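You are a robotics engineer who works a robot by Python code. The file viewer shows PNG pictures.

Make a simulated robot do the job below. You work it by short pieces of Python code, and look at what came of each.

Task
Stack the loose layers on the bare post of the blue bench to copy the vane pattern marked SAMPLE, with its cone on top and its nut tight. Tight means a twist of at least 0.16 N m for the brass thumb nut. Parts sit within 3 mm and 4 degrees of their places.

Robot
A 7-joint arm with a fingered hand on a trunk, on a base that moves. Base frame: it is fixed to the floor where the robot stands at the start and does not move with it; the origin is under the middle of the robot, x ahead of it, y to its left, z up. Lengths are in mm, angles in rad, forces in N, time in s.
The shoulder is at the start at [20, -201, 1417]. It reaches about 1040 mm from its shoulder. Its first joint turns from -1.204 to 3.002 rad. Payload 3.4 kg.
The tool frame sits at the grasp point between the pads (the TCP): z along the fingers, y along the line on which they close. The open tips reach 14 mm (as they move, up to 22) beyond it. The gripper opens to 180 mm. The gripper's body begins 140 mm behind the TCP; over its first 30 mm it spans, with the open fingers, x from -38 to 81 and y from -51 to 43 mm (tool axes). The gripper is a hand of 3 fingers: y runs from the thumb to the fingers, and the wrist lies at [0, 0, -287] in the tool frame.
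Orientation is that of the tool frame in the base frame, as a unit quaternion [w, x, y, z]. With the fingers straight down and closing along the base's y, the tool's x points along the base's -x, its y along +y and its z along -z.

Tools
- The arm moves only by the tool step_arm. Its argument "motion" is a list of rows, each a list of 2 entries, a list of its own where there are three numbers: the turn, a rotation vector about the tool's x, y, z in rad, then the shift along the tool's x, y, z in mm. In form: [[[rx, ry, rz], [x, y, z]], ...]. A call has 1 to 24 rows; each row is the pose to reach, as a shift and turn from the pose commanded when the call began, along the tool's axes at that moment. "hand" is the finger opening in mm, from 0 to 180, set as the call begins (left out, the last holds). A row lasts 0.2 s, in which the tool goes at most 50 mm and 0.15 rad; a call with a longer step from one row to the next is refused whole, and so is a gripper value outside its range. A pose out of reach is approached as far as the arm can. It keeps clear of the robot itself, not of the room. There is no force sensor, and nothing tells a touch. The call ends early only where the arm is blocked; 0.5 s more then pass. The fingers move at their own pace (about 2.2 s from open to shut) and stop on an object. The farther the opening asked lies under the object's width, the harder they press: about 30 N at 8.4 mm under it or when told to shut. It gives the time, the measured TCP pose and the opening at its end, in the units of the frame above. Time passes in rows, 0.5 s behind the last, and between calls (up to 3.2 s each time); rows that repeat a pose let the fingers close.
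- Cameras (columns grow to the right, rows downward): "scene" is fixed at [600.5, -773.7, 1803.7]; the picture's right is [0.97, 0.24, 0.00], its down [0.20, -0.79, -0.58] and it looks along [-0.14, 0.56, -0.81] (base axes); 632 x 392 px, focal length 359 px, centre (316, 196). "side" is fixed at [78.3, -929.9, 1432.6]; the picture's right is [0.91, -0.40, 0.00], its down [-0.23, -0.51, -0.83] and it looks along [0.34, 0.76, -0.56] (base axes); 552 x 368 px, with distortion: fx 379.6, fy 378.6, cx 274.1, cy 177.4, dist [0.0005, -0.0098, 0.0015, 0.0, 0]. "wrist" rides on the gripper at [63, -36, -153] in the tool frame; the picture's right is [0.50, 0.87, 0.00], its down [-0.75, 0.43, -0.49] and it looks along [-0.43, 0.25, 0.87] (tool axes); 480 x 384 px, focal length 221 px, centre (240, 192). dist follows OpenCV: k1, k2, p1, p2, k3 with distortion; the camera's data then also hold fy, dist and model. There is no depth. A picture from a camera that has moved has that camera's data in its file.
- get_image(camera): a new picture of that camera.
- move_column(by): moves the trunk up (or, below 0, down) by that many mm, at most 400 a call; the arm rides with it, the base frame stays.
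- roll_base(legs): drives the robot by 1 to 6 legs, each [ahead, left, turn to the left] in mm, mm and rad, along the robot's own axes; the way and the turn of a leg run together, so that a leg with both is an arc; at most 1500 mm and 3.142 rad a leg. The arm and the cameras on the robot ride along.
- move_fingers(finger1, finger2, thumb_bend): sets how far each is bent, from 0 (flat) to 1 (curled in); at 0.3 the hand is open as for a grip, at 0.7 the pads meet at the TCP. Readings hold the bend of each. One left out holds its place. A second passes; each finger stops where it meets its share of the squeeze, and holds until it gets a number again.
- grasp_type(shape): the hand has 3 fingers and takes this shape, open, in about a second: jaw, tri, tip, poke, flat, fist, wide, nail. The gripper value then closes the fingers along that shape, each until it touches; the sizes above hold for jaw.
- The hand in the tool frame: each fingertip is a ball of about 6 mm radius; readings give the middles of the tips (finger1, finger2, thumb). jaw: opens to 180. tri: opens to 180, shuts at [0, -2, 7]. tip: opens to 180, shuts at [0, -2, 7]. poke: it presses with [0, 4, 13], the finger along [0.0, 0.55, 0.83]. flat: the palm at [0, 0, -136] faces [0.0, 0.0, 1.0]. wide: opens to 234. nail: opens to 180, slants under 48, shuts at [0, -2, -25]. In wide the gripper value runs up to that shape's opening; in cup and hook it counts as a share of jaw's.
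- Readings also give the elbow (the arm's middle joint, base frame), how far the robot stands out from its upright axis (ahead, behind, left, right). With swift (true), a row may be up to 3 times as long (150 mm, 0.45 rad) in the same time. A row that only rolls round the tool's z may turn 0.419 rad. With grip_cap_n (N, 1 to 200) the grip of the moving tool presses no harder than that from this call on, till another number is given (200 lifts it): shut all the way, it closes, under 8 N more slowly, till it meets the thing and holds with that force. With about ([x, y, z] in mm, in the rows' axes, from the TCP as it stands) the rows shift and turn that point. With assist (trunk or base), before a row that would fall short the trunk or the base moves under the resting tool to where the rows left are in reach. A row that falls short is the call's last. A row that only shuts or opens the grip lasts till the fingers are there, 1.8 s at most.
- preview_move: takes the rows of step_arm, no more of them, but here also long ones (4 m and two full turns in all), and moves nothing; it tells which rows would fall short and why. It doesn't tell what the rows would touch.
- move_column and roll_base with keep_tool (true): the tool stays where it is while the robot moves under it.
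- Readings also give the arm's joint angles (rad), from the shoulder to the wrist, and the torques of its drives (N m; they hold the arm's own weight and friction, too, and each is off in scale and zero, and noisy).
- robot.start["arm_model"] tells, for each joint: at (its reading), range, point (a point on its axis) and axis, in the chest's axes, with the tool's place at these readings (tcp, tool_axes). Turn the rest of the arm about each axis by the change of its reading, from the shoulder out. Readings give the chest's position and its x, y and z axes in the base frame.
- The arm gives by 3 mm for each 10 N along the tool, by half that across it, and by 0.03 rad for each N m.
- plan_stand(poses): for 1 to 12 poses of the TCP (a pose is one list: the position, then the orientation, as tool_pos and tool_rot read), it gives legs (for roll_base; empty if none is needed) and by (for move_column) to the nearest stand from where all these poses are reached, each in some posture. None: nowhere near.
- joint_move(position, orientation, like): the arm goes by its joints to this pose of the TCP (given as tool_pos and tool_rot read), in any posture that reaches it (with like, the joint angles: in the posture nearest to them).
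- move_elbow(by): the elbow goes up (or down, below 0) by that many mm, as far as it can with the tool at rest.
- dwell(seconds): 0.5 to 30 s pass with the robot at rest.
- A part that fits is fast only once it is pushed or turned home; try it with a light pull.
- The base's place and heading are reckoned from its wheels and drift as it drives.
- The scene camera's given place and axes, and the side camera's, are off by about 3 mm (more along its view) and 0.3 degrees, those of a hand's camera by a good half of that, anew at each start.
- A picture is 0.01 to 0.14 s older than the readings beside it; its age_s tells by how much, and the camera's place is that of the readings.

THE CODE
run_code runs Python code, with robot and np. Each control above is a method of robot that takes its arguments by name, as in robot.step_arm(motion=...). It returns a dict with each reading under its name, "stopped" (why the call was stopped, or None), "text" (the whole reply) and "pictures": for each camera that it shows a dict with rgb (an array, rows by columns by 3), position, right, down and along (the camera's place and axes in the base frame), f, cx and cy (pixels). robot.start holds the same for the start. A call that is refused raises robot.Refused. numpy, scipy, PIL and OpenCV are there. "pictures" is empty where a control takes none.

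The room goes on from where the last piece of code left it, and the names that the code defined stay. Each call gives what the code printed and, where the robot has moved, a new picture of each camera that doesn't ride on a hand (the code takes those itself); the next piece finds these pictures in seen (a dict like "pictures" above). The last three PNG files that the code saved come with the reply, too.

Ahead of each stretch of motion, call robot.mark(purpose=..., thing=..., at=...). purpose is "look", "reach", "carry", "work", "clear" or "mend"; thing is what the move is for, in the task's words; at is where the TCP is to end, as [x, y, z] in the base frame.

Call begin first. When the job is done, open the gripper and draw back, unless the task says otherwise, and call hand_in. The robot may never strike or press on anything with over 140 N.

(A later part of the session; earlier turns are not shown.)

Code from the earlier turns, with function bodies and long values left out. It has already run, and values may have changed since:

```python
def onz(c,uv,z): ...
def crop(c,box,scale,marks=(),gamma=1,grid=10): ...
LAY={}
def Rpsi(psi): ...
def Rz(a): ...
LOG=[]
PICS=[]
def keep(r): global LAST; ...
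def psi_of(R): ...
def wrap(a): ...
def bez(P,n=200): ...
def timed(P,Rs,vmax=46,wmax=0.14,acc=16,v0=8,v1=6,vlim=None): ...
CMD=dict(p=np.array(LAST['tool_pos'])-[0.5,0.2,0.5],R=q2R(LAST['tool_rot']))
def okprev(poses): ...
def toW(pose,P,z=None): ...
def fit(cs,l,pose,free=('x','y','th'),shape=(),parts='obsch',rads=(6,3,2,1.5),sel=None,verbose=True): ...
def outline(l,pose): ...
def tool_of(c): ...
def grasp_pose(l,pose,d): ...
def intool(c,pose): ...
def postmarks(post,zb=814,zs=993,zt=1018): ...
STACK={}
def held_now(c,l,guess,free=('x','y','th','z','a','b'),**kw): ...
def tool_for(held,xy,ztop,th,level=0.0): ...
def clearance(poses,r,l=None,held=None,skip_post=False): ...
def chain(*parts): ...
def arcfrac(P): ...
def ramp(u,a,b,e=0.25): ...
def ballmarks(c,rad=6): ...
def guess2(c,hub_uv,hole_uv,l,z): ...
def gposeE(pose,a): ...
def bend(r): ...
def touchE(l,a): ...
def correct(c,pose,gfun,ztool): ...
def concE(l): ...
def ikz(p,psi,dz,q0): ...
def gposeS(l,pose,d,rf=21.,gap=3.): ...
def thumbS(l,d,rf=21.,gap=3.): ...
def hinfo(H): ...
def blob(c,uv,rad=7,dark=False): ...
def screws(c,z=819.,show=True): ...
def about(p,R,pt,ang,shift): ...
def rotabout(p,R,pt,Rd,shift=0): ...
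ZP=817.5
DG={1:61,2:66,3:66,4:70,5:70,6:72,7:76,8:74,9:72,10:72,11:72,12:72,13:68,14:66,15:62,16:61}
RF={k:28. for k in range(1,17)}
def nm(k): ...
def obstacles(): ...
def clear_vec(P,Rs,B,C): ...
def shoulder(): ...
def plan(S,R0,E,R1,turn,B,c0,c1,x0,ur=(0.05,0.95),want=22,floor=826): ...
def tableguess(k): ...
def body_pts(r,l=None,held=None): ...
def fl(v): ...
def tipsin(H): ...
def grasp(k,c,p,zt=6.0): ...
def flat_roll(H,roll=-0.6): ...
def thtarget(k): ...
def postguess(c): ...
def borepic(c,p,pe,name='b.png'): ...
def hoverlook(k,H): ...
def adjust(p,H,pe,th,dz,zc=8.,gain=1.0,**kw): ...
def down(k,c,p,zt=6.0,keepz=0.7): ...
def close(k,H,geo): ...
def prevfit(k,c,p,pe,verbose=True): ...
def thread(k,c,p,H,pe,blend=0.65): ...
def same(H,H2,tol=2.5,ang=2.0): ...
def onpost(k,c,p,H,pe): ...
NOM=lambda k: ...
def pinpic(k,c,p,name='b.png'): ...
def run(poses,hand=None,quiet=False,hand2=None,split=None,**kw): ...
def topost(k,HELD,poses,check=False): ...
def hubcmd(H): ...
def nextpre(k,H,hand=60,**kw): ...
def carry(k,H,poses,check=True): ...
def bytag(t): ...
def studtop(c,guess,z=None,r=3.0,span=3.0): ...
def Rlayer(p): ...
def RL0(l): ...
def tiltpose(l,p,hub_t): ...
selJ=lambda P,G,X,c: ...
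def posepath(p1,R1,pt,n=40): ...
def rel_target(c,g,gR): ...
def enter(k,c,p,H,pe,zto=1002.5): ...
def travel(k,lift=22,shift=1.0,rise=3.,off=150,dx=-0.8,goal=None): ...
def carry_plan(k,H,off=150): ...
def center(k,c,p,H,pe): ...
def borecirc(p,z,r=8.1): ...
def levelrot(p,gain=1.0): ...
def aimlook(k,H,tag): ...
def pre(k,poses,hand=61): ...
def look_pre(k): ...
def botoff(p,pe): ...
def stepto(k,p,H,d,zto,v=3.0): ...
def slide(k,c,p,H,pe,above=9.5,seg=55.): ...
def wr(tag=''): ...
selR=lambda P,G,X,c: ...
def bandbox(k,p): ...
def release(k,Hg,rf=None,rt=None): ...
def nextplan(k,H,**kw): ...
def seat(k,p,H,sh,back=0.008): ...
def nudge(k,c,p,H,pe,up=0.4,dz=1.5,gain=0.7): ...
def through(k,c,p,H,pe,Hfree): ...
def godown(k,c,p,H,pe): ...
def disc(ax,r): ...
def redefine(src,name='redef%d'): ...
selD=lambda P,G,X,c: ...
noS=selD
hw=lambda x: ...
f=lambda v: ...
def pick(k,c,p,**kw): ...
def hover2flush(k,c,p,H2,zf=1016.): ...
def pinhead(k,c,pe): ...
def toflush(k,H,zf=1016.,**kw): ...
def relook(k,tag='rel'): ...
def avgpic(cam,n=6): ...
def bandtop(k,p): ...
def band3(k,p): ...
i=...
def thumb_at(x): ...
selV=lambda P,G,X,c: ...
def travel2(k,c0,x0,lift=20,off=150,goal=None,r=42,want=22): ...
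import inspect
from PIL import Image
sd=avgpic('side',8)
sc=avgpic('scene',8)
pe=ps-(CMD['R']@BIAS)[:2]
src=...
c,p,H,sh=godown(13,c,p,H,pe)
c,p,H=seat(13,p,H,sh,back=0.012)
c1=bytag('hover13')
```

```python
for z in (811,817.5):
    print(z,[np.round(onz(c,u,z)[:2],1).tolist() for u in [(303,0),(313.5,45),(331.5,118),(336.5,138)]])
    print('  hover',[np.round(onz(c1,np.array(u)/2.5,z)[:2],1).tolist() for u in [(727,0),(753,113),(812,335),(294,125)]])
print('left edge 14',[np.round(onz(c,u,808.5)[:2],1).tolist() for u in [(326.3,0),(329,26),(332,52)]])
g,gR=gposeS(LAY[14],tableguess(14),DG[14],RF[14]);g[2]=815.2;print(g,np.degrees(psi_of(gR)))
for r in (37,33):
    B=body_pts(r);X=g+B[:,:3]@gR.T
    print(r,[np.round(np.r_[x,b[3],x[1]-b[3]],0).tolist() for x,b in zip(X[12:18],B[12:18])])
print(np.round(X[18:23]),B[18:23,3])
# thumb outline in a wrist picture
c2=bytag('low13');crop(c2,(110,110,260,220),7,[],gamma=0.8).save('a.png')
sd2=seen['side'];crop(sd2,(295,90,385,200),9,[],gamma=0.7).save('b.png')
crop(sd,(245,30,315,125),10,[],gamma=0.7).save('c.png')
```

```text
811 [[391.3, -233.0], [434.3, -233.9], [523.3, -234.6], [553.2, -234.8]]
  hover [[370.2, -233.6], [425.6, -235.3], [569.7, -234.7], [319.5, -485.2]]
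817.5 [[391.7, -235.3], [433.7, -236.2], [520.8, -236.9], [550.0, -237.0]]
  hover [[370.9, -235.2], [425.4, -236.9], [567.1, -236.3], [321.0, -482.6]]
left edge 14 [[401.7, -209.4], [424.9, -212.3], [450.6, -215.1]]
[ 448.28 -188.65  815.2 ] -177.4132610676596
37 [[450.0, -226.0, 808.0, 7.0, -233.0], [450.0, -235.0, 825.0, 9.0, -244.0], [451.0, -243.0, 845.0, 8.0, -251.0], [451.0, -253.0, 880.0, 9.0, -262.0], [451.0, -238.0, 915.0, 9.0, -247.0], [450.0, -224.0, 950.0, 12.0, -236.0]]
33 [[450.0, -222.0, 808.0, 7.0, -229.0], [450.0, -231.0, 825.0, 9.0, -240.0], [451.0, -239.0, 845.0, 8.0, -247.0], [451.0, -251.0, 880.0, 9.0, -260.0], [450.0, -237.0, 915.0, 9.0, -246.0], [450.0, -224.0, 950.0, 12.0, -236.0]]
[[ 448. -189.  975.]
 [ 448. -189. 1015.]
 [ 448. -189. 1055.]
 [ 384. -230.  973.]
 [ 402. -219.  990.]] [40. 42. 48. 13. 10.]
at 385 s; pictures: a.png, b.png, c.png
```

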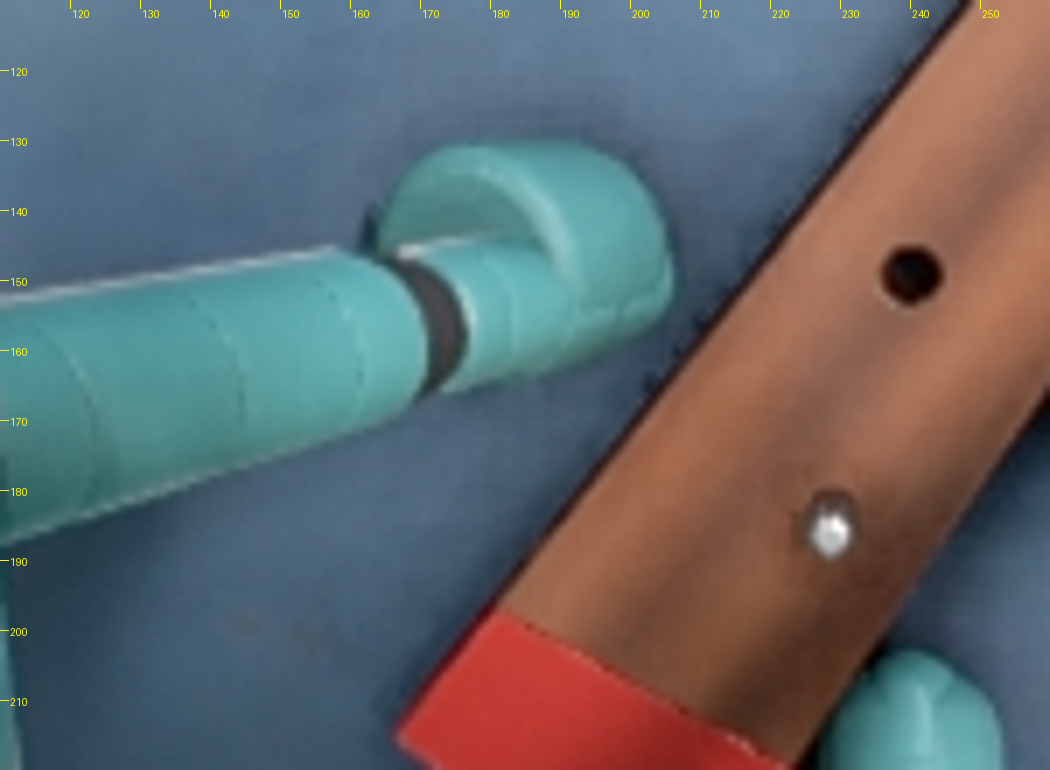

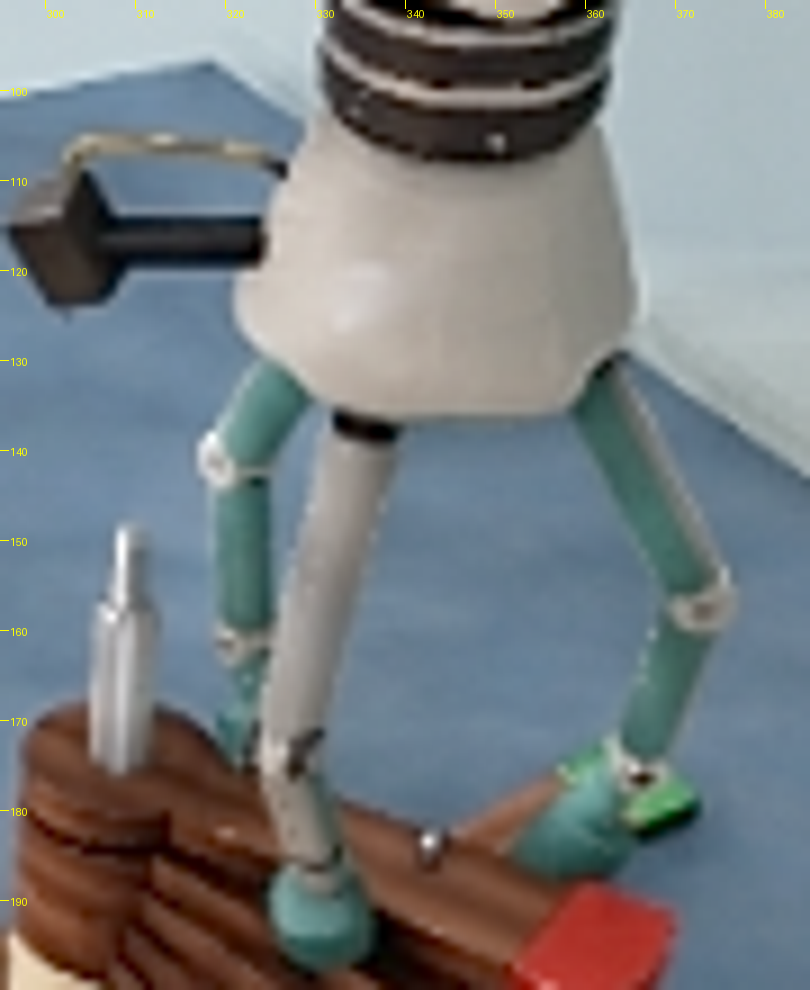

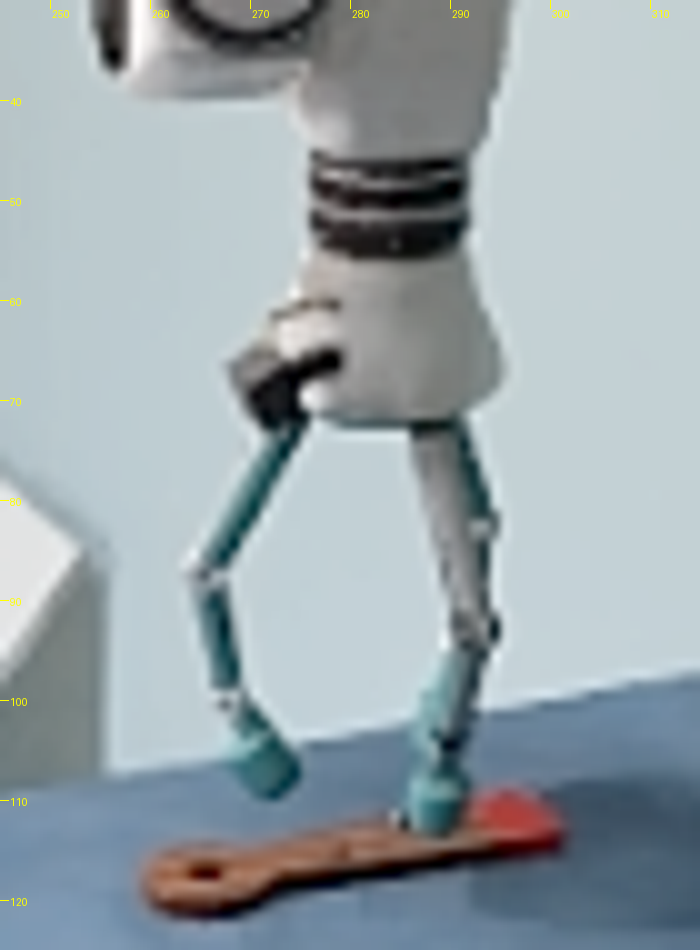

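```python
c2=bytag('low13');t,R=tool_of(c2)
L2=[x for x in LOG if abs(x['t']-c2.get('t',-1))<1e-6]
print([k for k in c2.keys()])
idx=[i for i,x in enumerate(LOG) if 369<x['t']<373];print([(LOG[i]['t'],LOG[i]['fingertips']) for i in idx])
crop(c2,(150,120,215,180),14,[],gamma=0.8,grid=5).save('a.png')
crop(c2,(270,120,335,180),14,[],gamma=0.8,grid=5).save('b.png')
crop(c2,(215,195,270,265),14,[],gamma=0.8,grid=5).save('c.png')
```

```text
['position', 'right', 'down', 'along', 'f', 'cx', 'cy', 'age_s', 'rgb', 'tag', 'st', 'lin', 'fm']
[(369.4, [[32.4, 18.1, 6.6], [-32.3, 18.9, 6.6], [-0.5, -36.5, 7.0]]), (370.8, [[32.4, 18.1, 6.6], [-32.4, 17.9, 7.7], [-0.5, -36.5, 7.0]]), (372.2, [[31.7, 23.6, 7.3], [-31.9, 24.8, 6.7], [-0.4, -19.6, 8.2]])]
at 385 s; pictures: a.png, b.png, c.png
```

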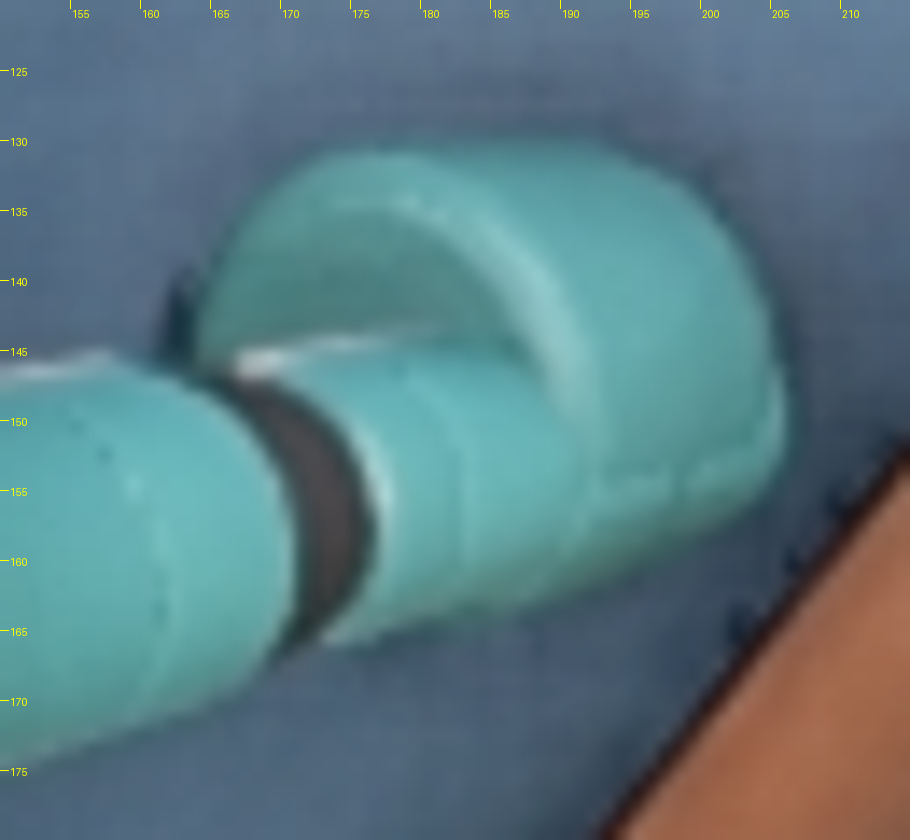

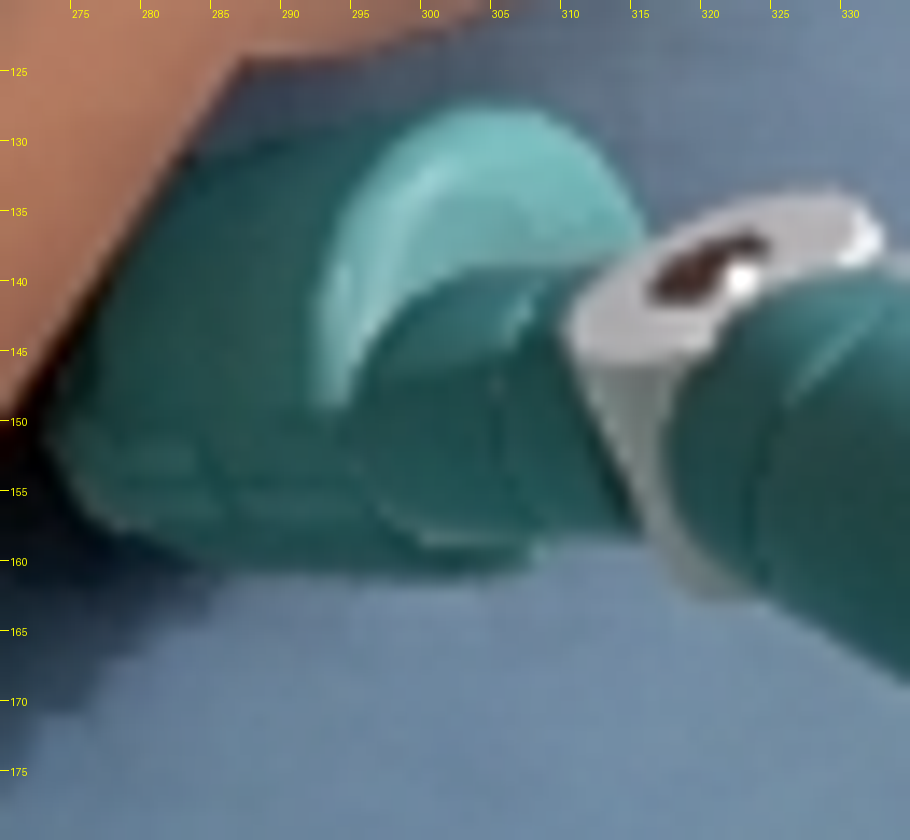

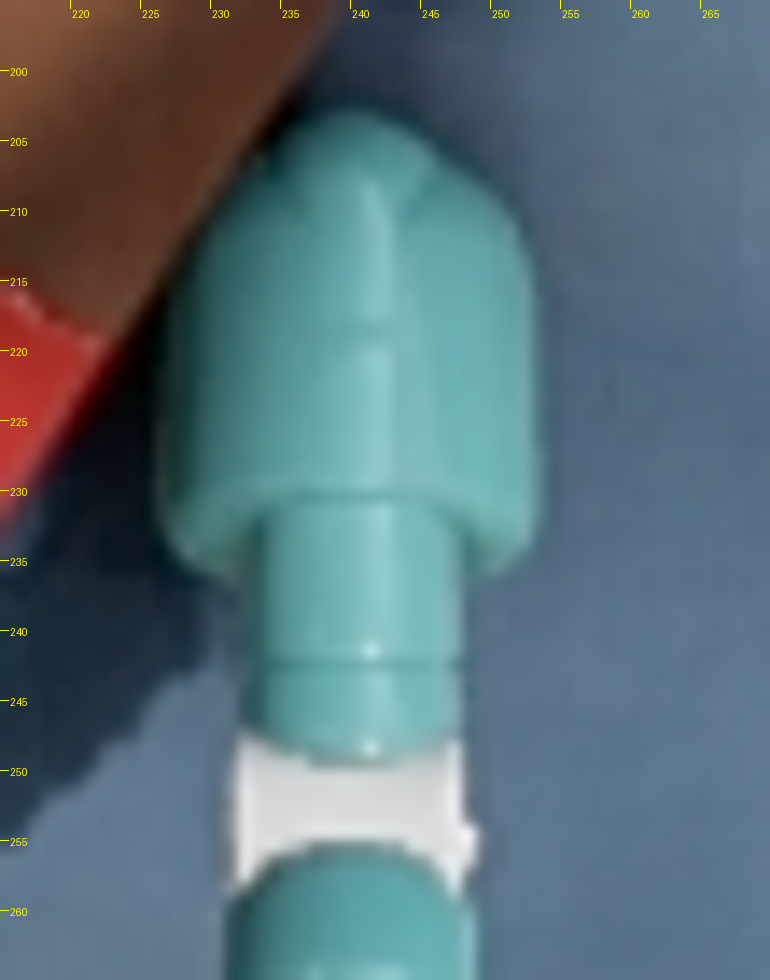

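```python
def dragpose(p,z):
    l=LAY[14];pin=toW(p,np.array([[l['rp']*np.cos(l['ap']),l['rp']*np.sin(l['ap'])]]))[0]
    R=Rpsi(p[2]+np.arctan(l['k'])+np.pi);tip=pin[:2]-9.5*(Rz(p[2])@[0,1,0])[:2]
    return np.r_[tip-(R@[-0.5,-36.5,7])[:2],z],R
g=dragpose(tableguess(14),845);print(g[0])
poses=nextplan(13,H,goal=g)
sd=avgpic('side',6);crop(sd,(285,140,385,235),10,[],gamma=0.7).save('a.png')
```

```text
[ 432.01 -165.81  845.  ]
fit xy [ 446.04 -294.63] th -60.14 z 951.35 tilt [4.2  2.39] n 90 inl 0.82 bias -0.47 {} {'h': -0.25, 'c': -0.06, 'b': 0.2, 'o': -0.03, 's': -0.05}
RELEASED 13 rf 51.3 z-want 3.85 nom-th 1.14 tilt [4.2  2.39] hub [71.53  7.3   4.07] yaw 4.61 pitch(hub low+) -0.48 roll -1.06
  gaps [ 1.3 -1.3  5.6]
len 335 pen 0.1 minclear 21.7 zmax 998
turn 58.07719717072611
13 True
at 387 s; pictures: scene, side, b.png, c.png, a.png
```

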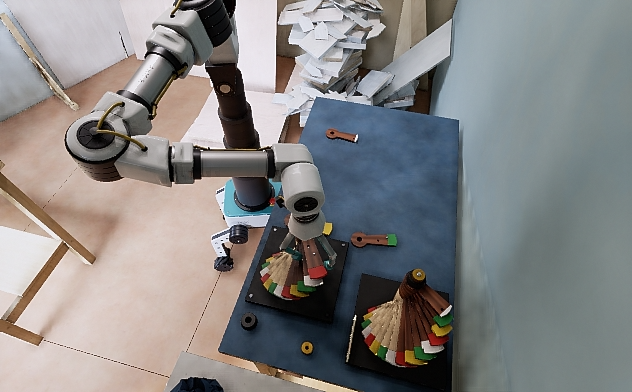

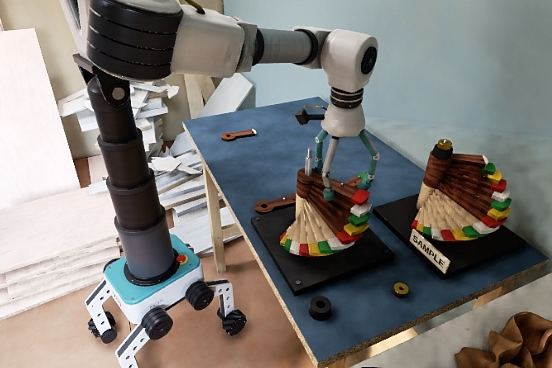

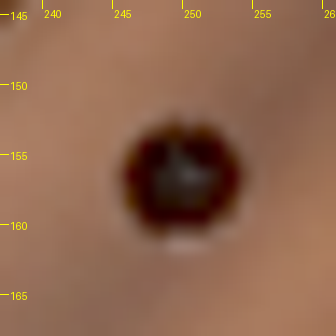

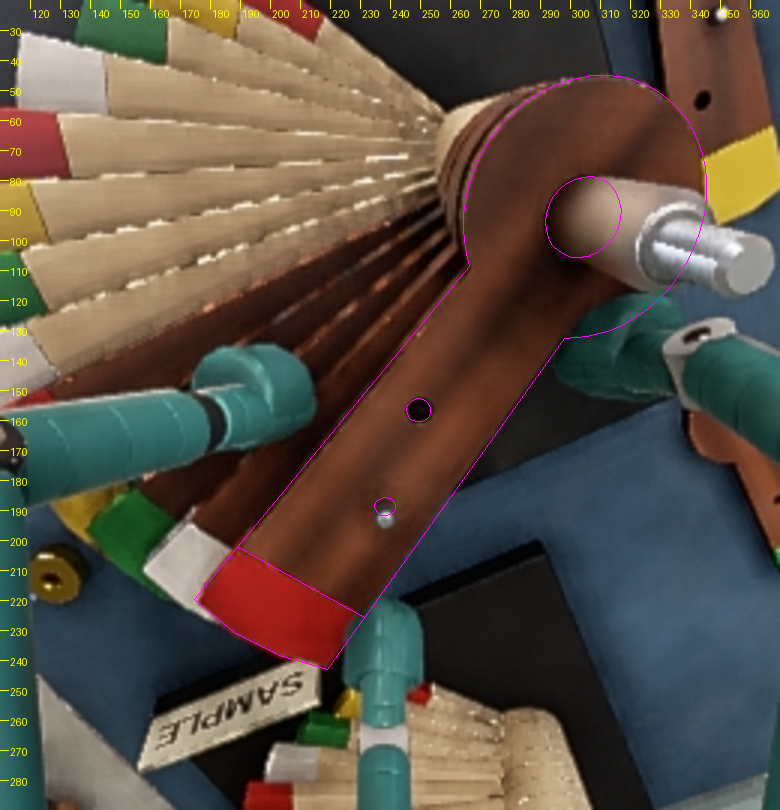

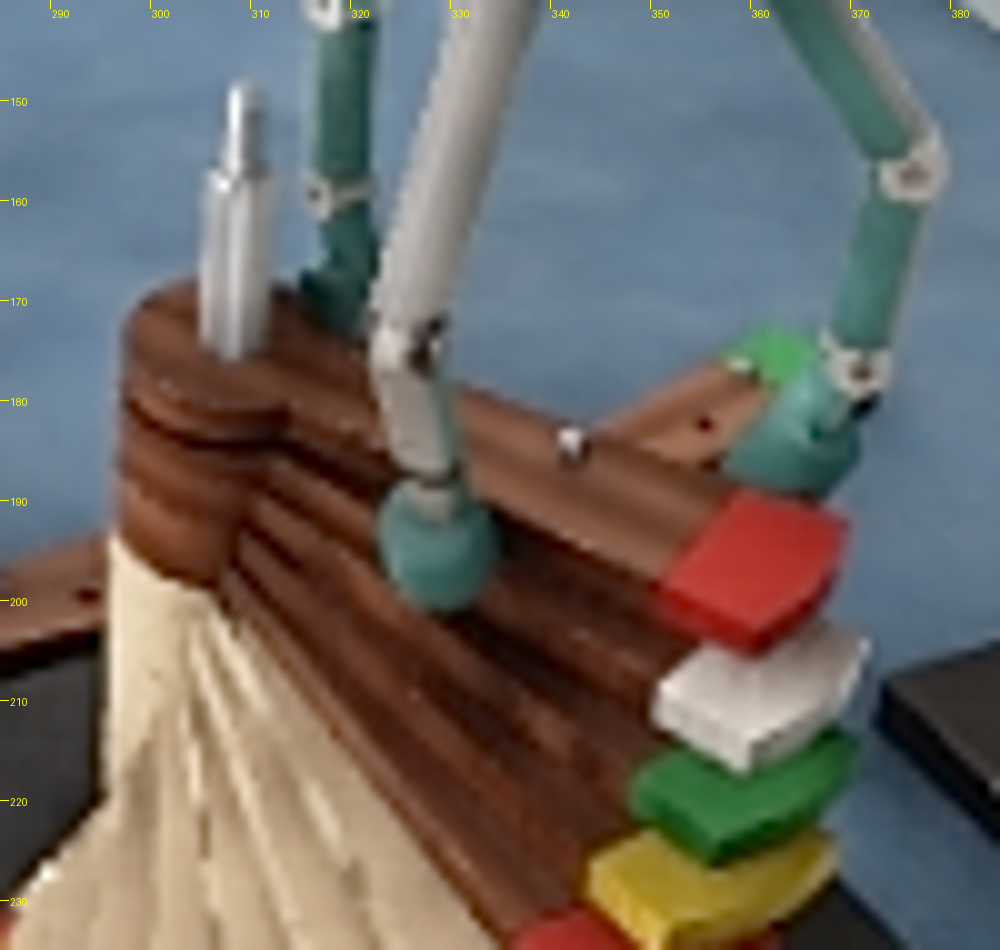

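```python
print(LAST['fingertips'],LAST['joint torques'])
for q,Q in poses[:6]: print(np.round(CMD['R'].T@(q-CMD['p']),1),round(np.degrees(psi_of(Q)),1))
robot.mark(purpose='clear',thing=nm(13),at=fl(poses[2][0]))
run(poses[:3]);rest=poses[3:]
c=wr('clear13');p,_=fit(c,LAY[13],STACK[13],('x','y','th','z','a','b'),sel=noS)
print('z-want %.2f'%(p[3]-ZP-130),'nom-th %.2f'%np.degrees(wrap(NOM(13)-p[2])))
pinpic(13,c,p,'b.png');crop(c,(110,20,370,290),3,outline(LAY[13],p)).save('c.png')
sd=avgpic('side',6);crop(sd,(285,140,385,235),10,[],gamma=0.7).save('a.png')
```

```text
[[45.9, 26.6, 7.9], [-46.7, 23.9, 5.4], [0.4, -28.0, 7.1]] [-2.06, -3.2, 8.69, 1.52, -0.74, -0.22, 0.02]
[-1.6  3.7 -1.2] 124.5
[-1.7  5.  -9.1] 124.5
[ -3.2   8.2 -31. ] 124.5
[  8.4  39.1 -42.5] 127.6
[ 30.2  67.7 -38.7] 135.2
[ 56.   89.7 -30.3] 142.7
t 388.1 pos [ 488.  -359.2  983.8] err [ 1.82  0.04 -0.44] psi 124.45 roterr(deg) [-0.22  0.15 -0.05] w 57.5
   tips [[45.9, 26.6, 7.9], [-46.2, 26.8, 7.2], [0.4, -28.0, 7.1]] q [1.775, 2.077, -1.969, 2.15, 1.398, -1.391, -0.169] tq [-0.45, -3.2, 9.83, 1.36, -0.74, -0.06, -0.06]
fit xy [ 446.31 -295.12] th -58.94 z 950.83 tilt [-5.45  2.2 ] n 117 inl 0.79 bias -0.25 {} {'h': -0.03, 'c': 0.01, 'b': 0.59, 'o': -0.03, 's': -0.02}
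z-want 3.33 nom-th -0.06
at 388 s; pictures: scene, side, b.png, c.png, a.png
```

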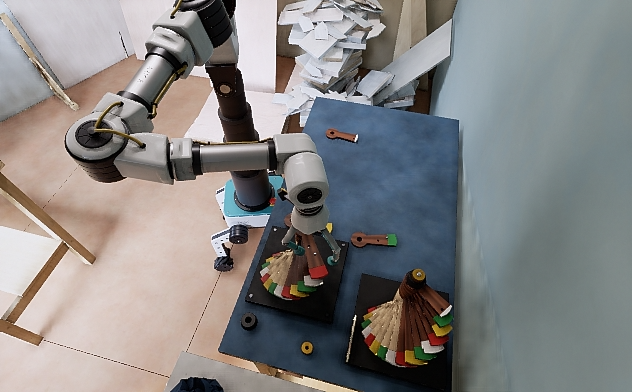

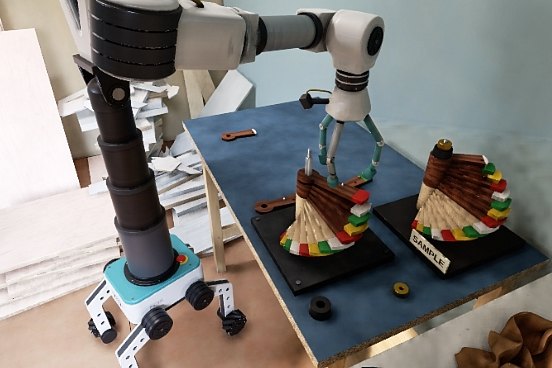

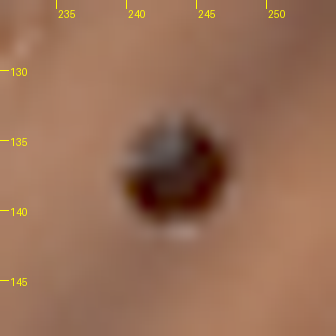

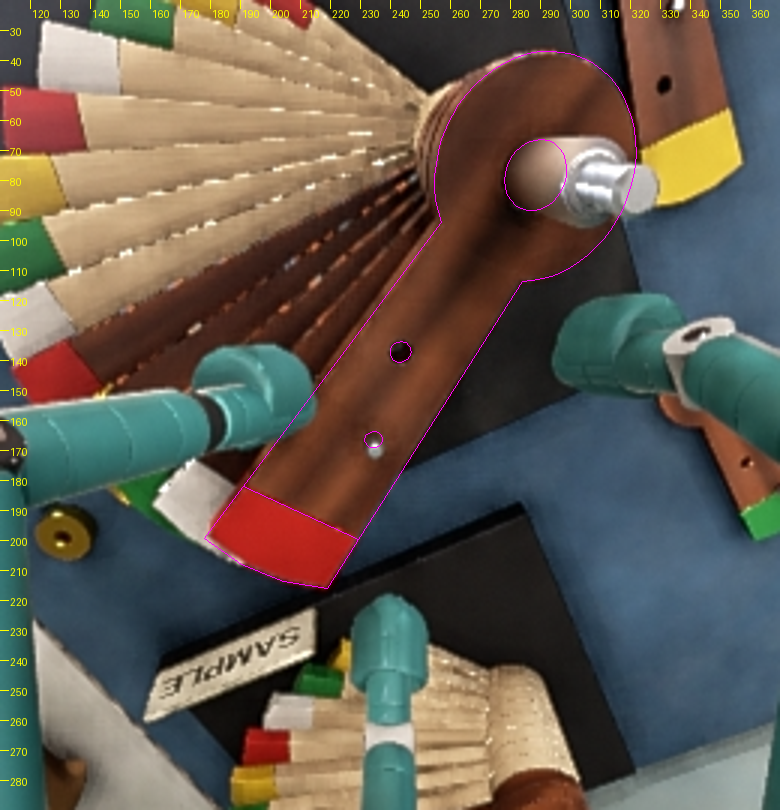

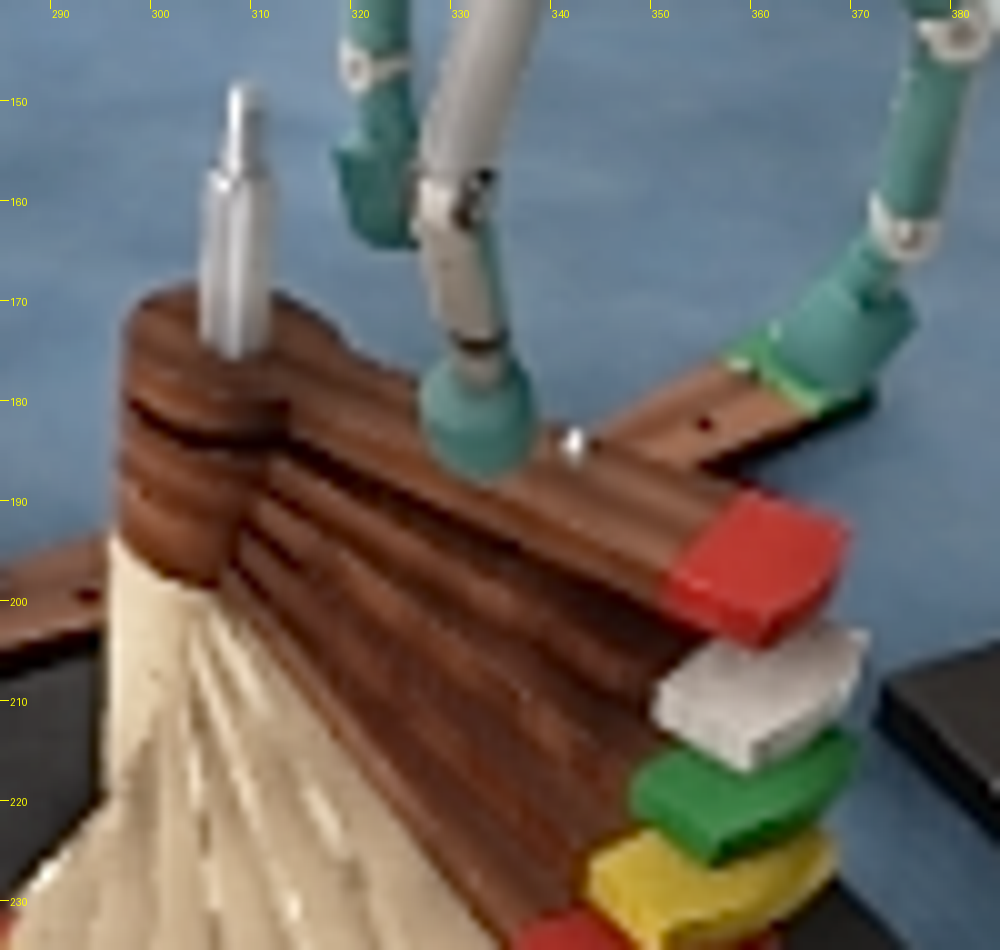

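```python
def hubpress(k,c,p,dn=5.5):
    th=np.array([0.,-np.hypot(*LAST['fingertips'][2][:2]),7.]);t,R=tool_of(c)
    T=np.array([p[0],p[1],p[3]])+Rlayer(p)@[9,-19.5,8.5]
    q=T-R@th-(t-CMD['p']);S=CMD['p'].copy()
    robot.mark(purpose='work',thing=nm(k),at=fl(q-[0,0,dn]))
    P=chain(bez([S,[*(0.4*S+0.6*q)[:2],S[2]],[q[0],q[1],q[2]+14],q],50),np.linspace(q,q-[0,0,dn],12))
    vl=np.where(P[:,2]<q[2]+2,2.5,22.)
    tq0=LAST['joint torques'][2]
    run(timed(P,[CMD['R']]*len(P),vmax=22,acc=7,v0=6,v1=2,vlim=vl))
    c=wr('press%d'%k);p2,_=fit(c,LAY[k],[p[0],p[1],p[2],p[3]-1,0,p[5]],('x','y','th','z','a','b'),sel=noS)
    print('z-want %.2f'%(p2[3]-ZP-10*k),'nom-th %.2f'%np.degrees(wrap(NOM(k)-p2[2])),'dtq',LAST['joint torques'][2]-tq0,tipsin(intool(c,p2)))
    crop(c,(110,100,370,370),3,outline(LAY[k],p2)).save('c.png');pinpic(k,c,p2,'b.png')
    sd=avgpic('side',6);crop(sd,(285,140,385,235),10,[],gamma=0.7).save('a.png')
    return c,p2
c,p=hubpress(13,c,p)
```

```text
t 390.5 pos [ 456.1 -298.8  965.8] err [-0.07 -0.75  1.78] psi 124.45 roterr(deg) [-0.37  0.11 -0.06] w 57.5
   tips [[45.9, 26.6, 7.9], [-46.2, 26.8, 7.2], [-0.4, -29.0, 8.0]] q [1.74, 2.1, -2.053, 2.334, 1.295, -1.339, 0.005] tq [-2.59, -3.31, 6.78, 1.27, -0.44, 0.52, 0.0]
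fit xy [ 444.3  -296.33] th -59.33 z 949.82 tilt [6.24 2.8 ] n 116 inl 0.73 bias -0.13 {} {'h': -0.03, 'c': 0.02, 'b': 0.07, 'o': -0.0, 's': 0.01}
z-want 2.32 nom-th 0.33 dtq -3.05 [[-40.0, 33.7, 3.9], [51.8, 40.0, 6.0], [9.7, -18.6, 7.8]]
at 390 s; pictures: scene, side, c.png, b.png, a.png
```

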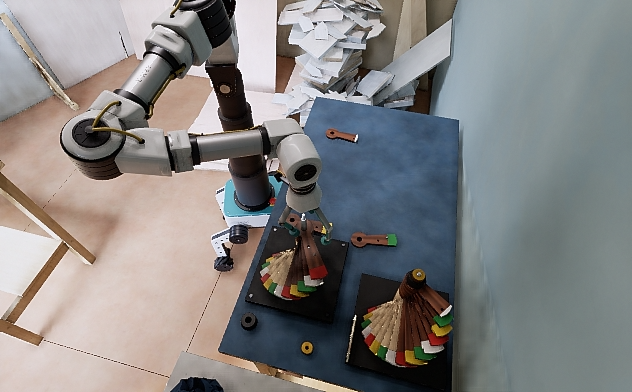

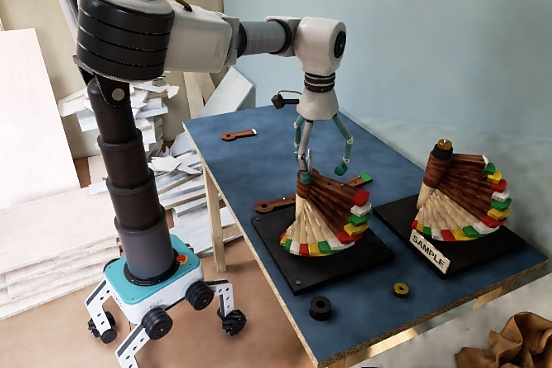

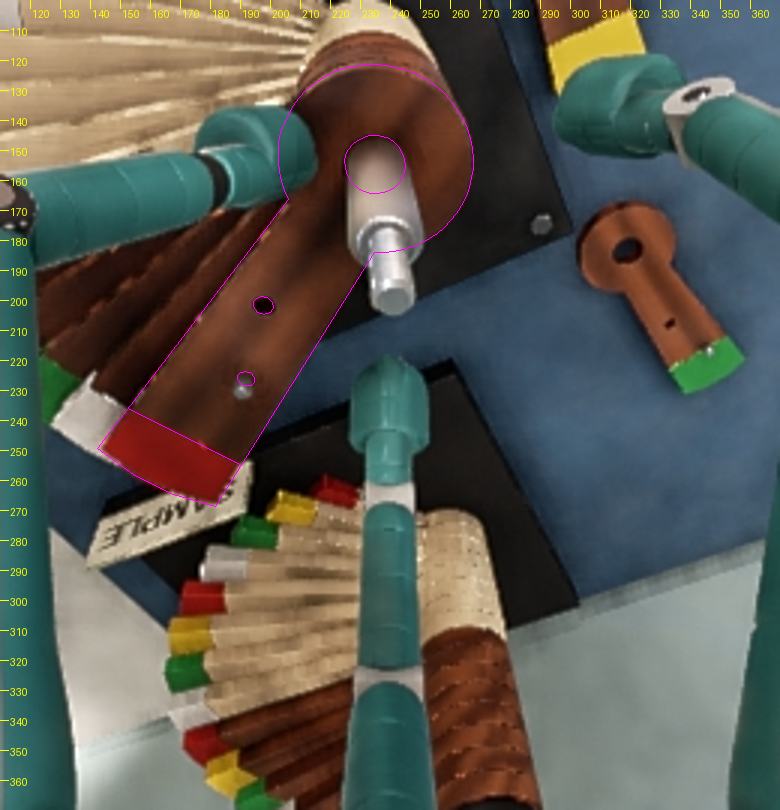

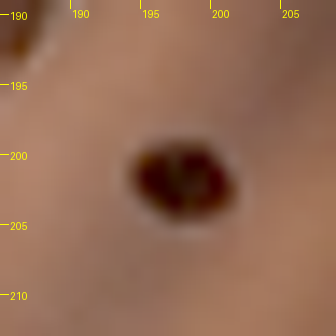

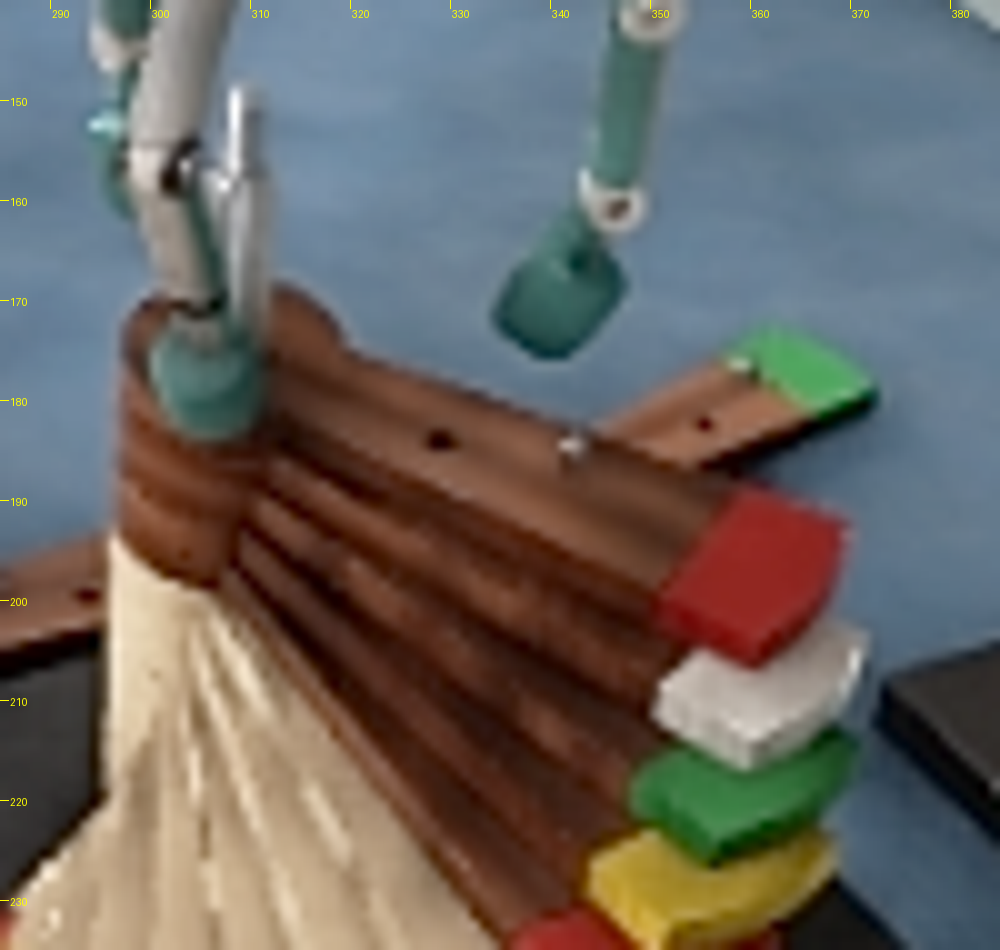

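```python
STACK[13]=p.copy();STACK[13][4]=np.radians(4)
poses=travel2(14,[0,20,25.],[[[450,-200,1060],[430,-150,950]],[[460,-240,1080],[432,-160,980]]],lift=72,goal=g)
print(len(poses),okprev(poses))
for q,Q in poses: print(np.round(q),round(np.degrees(psi_of(Q)),1),np.round(clear_vec(q[None],Q[None],body_pts(42),obstacles())[0],1))
```

```text
len 309 pen 0.3 minclear 15.1 zmax 1054
turn 58.077192419928934
13 True
[ 456. -298.  977.] 124.5 [-34.4]
[ 456. -298. 1003.] 124.5 [-24.4]
[ 457. -294. 1040.] 124.5 [5.4]
[ 478. -258. 1054.] 125.8 [16.3]
[ 492. -231. 1039.] 133.4 [21.4]
[ 496. -211. 1015.] 141.2 [27.7]
[ 493. -196.  989.] 149.1 [33.3]
[ 485. -184.  961.] 156.9 [33.1]
[ 473. -176.  934.] 164.7 [30.6]
[ 459. -170.  908.] 172.6 [28.2]
[ 444. -167.  883.] 179.6 [26.3]
[ 434. -166.  858.] -177.5 [23.9]
[ 432. -166.  845.] -177.4 [10.5]
at 390 s; pictures: scene, side
```

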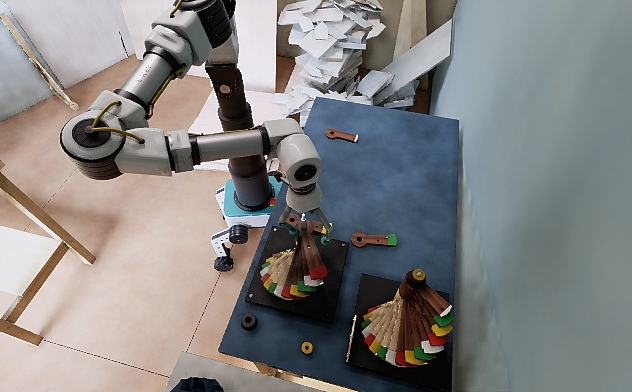

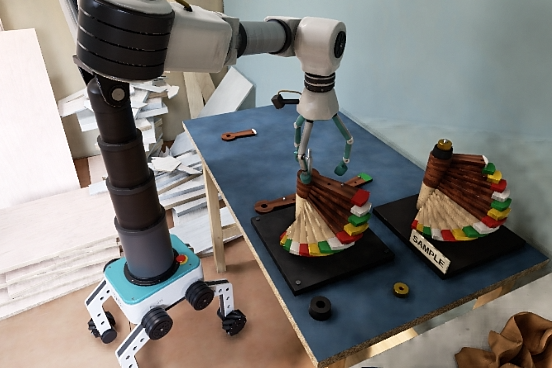

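```python
poses=travel2(14,[0,10,22.],[[[470,-220,1080],[450,-150,950]],[[460,-240,1080],[432,-160,980]]],lift=86,goal=g)
for q,Q in poses: print(np.round(q),round(np.degrees(psi_of(Q)),1),np.round(clear_vec(q[None],Q[None],body_pts(42),obstacles())[0],1))
PP=np.array([q for q,Q in poses]);i=np.argmax(np.linalg.norm(PP[:,:2]-CMD['p'][:2],axis=1)>7);assert PP[i-1,2]>1036 and PP[i,2]>1052
robot.mark(purpose='reach',thing=nm(14),at=fl([*poses[-1][0][:2],824]))
run(poses,hand2=61,split=len(poses)//2+1)
c,p,ok=look_pre(14)
sd=avgpic('side',6);crop(sd,(285,140,385,235),10,[],gamma=0.7).save('b.png')
print('edge',[np.round(onz(c,u,817.5)[:2],1).tolist() for u in [(240,192)]])
Image.fromarray(c['rgb']).resize((960,768),Image.LANCZOS).save('c.png')
```

```text
len 315 pen 0.2 minclear 21.2 zmax 1064
turn 58.077192419928934
[ 456. -298.  976.] 124.5 [-35.3]
[ 456. -298. 1000.] 124.5 [-27.4]
[ 456. -298. 1036.] 124.5 [0.7]
[ 470. -278. 1063.] 124.5 [26.]
[ 490. -245. 1054.] 129.0 [21.8]
[ 497. -223. 1035.] 136.4 [25.]
[ 497. -207. 1010.] 143.9 [29.]
[ 491. -193.  984.] 151.4 [31.3]
[ 482. -183.  957.] 158.8 [32.8]
[ 469. -176.  931.] 166.3 [29.3]
[ 455. -170.  905.] 173.8 [26.5]
[ 442. -167.  881.] -179.8 [26.2]
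[ 433. -166.  858.] -177.4 [23.]
[ 432. -166.  845.] -177.4 [10.5]
Traceback (most recent call last):
  File "code161", line 3, in <module>
    PP=np.array([q for q,Q in poses]);i=np.argmax(np.linalg.norm(PP[:,:2]-CMD['p'][:2],axis=1)>7);assert PP[i-1,2]>1036 and PP[i,2]>1052
                                                                                                         ^^^^^^^^^^^^^^^^^^^^^^^^^^^^^^^
AssertionError
at 390 s; pictures: none, as the robot has not moved
```

```python
robot.mark(purpose='reach',thing=nm(14),at=fl([*poses[-1][0][:2],824]))
run(poses,hand2=61,split=len(poses)//2+1)
c,p,ok=look_pre(14)
sd=avgpic('side',6);crop(sd,(285,140,385,235),10,[],gamma=0.7).save('b.png')
Image.fromarray(c['rgb']).resize((960,768),Image.LANCZOS).save('c.png')
```

```text
elbow [213.9, -424.5, 1353.4] tcp [490.4, -190.9, 979.9]
  elbow [273.8, -409.6, 1351.7] tcp [432.5, -163.6, 842.7]
t 394.4 pos [ 432.5 -163.6  842.7] err [ 0.49  2.21 -2.3 ] psi -177.71 roterr(deg) [-0.23  0.11 -0.3 ] w 60.0
   tips [[31.9, 18.3, 8.3], [-32.3, 17.8, 7.1], [0.1, -36.8, 7.3]] q [1.262, 1.62, -2.192, 2.377, 0.805, -0.977, -0.279] tq [4.12, 5.51, 5.96, 3.03, -0.76, 0.06, 0.0]
fit xy [ 374.73 -194.83] th -1.56 z 809.89 tilt [0. 0.] n 142 inl 0.99 bias -0.36 {'w0': 12.076, 'k': 0.08, 'L': 131.553, 'rh': 7767.607, 'ah': -3.5} {'c': 0.02, 'b': 0.04, 's': 0.03, 'o': 0.01, 'S': -0.02}
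pre ok False hub [ 59.26 -27.78  33.86] yaw 3.79 pitch(hub low+) 0.06 roll -0.31 [ 0.9   1.22 -1.47] pin below 84.0
at 394 s; pictures: scene, side, a.png, b.png, c.png
```

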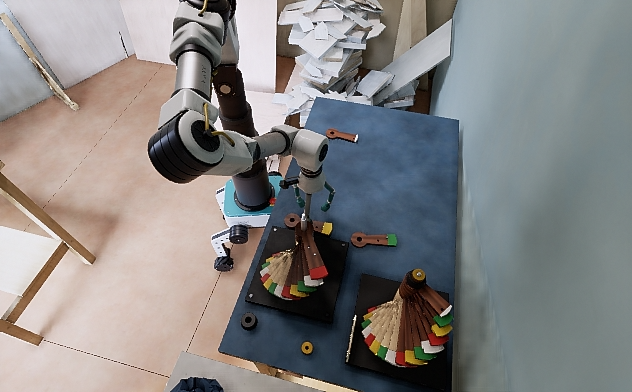

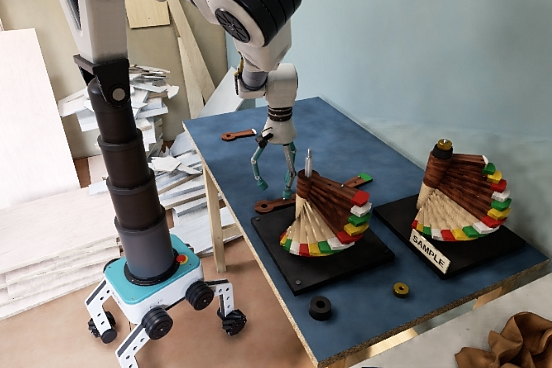

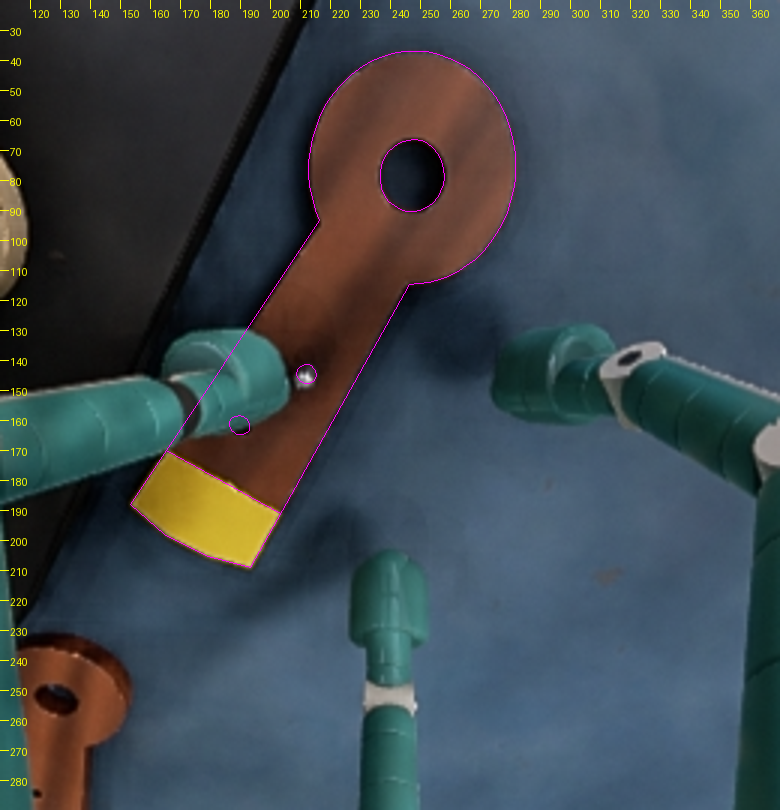

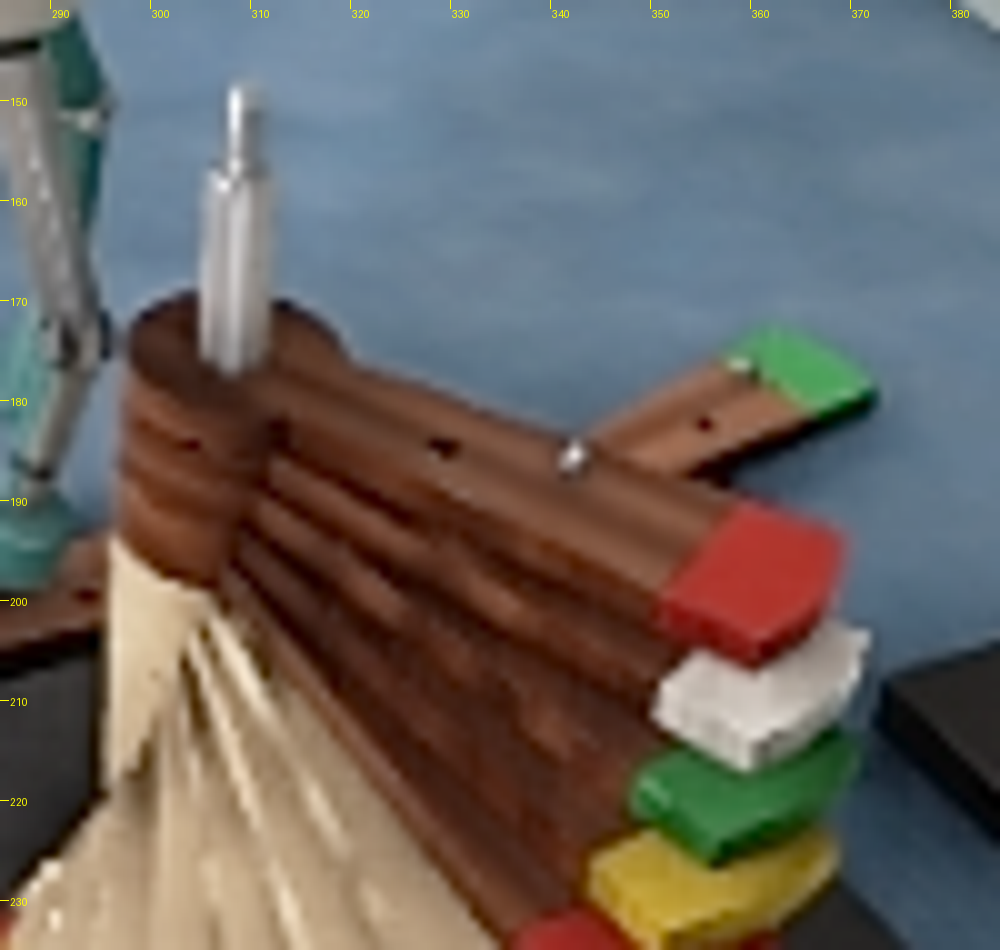

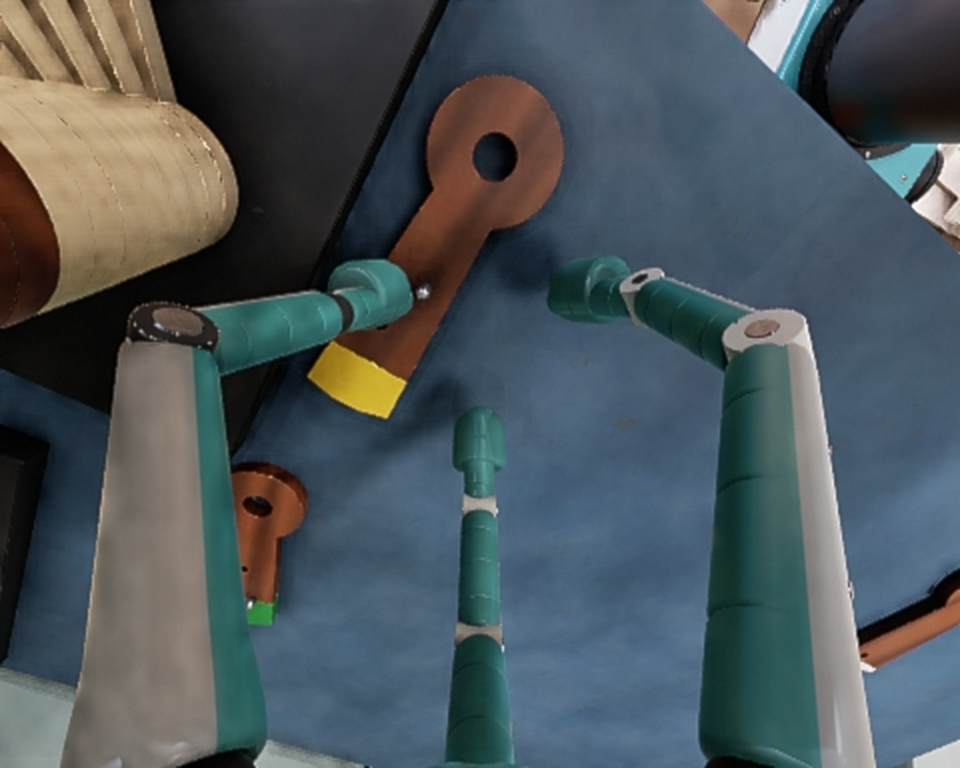

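```python
H=intool(c,p);print(tipsin(H))
S=CMD['p'].copy();R=CMD['R'];v=Rz(p[2])@[0,1,0]
A=S-[0,0,19.8]-0.6*v;B=A+26*v
robot.mark(purpose='work',thing=nm(14),at=fl(B))
P=chain(np.linspace(S,A,30),np.linspace(A,B,40))
vl=np.r_[np.where(np.linspace(19.8,0,30)<4,2.5,9.),np.full(len(P)-30,7.)];vl[28:32]=1.5
run(timed(P,[R]*len(P),vmax=9,acc=4,v0=6,v1=4,vlim=vl))
c=wr('drag14');g0=p.copy();g0[:2]+=23*v[:2]
p,_=fit(c,LAY[14],g0,('x','y','th','z'),rads=(10,7,4,3,2,1.5));H=intool(c,p);print(hinfo(H),tipsin(H))
crop(c,(110,20,370,290),3,outline(LAY[14],p)).save('a.png')
```

```text
[[24.3, 47.9, 25.3], [88.4, 51.7, 26.4], [59.7, -4.9, 26.5]]
t 397.7 pos [ 433.7 -139.6  824.4] err [ 1.    0.82 -0.8 ] psi -177.71 roterr(deg) [-0.23  0.11 -0.3 ] w 60.0
   tips [[31.9, 18.3, 8.3], [-32.3, 17.8, 7.1], [0.1, -36.8, 7.3]] q [1.218, 1.522, -2.201, 2.349, 0.745, -0.962, -0.168] tq [5.27, 6.85, 5.19, 3.82, -0.66, 0.06, 0.01]
fit xy [ 372.59 -180.46] th 7.56 z 809.71 tilt [0. 0.] n 162 inl 0.96 bias -0.28 {} {'h': -0.09, 'c': -0.06, 'b': 0.16, 's': -0.09, 'o': 0.09, 'S': -0.27}
hub [ 61.39 -37.59  15.2 ] yaw -5.21 pitch(hub low+) 0.04 roll -0.28 [[34.5, 53.0, 6.6], [98.3, 46.7, 7.8], [61.1, -4.7, 7.9]]
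at 398 s; pictures: scene, side, a.png
```

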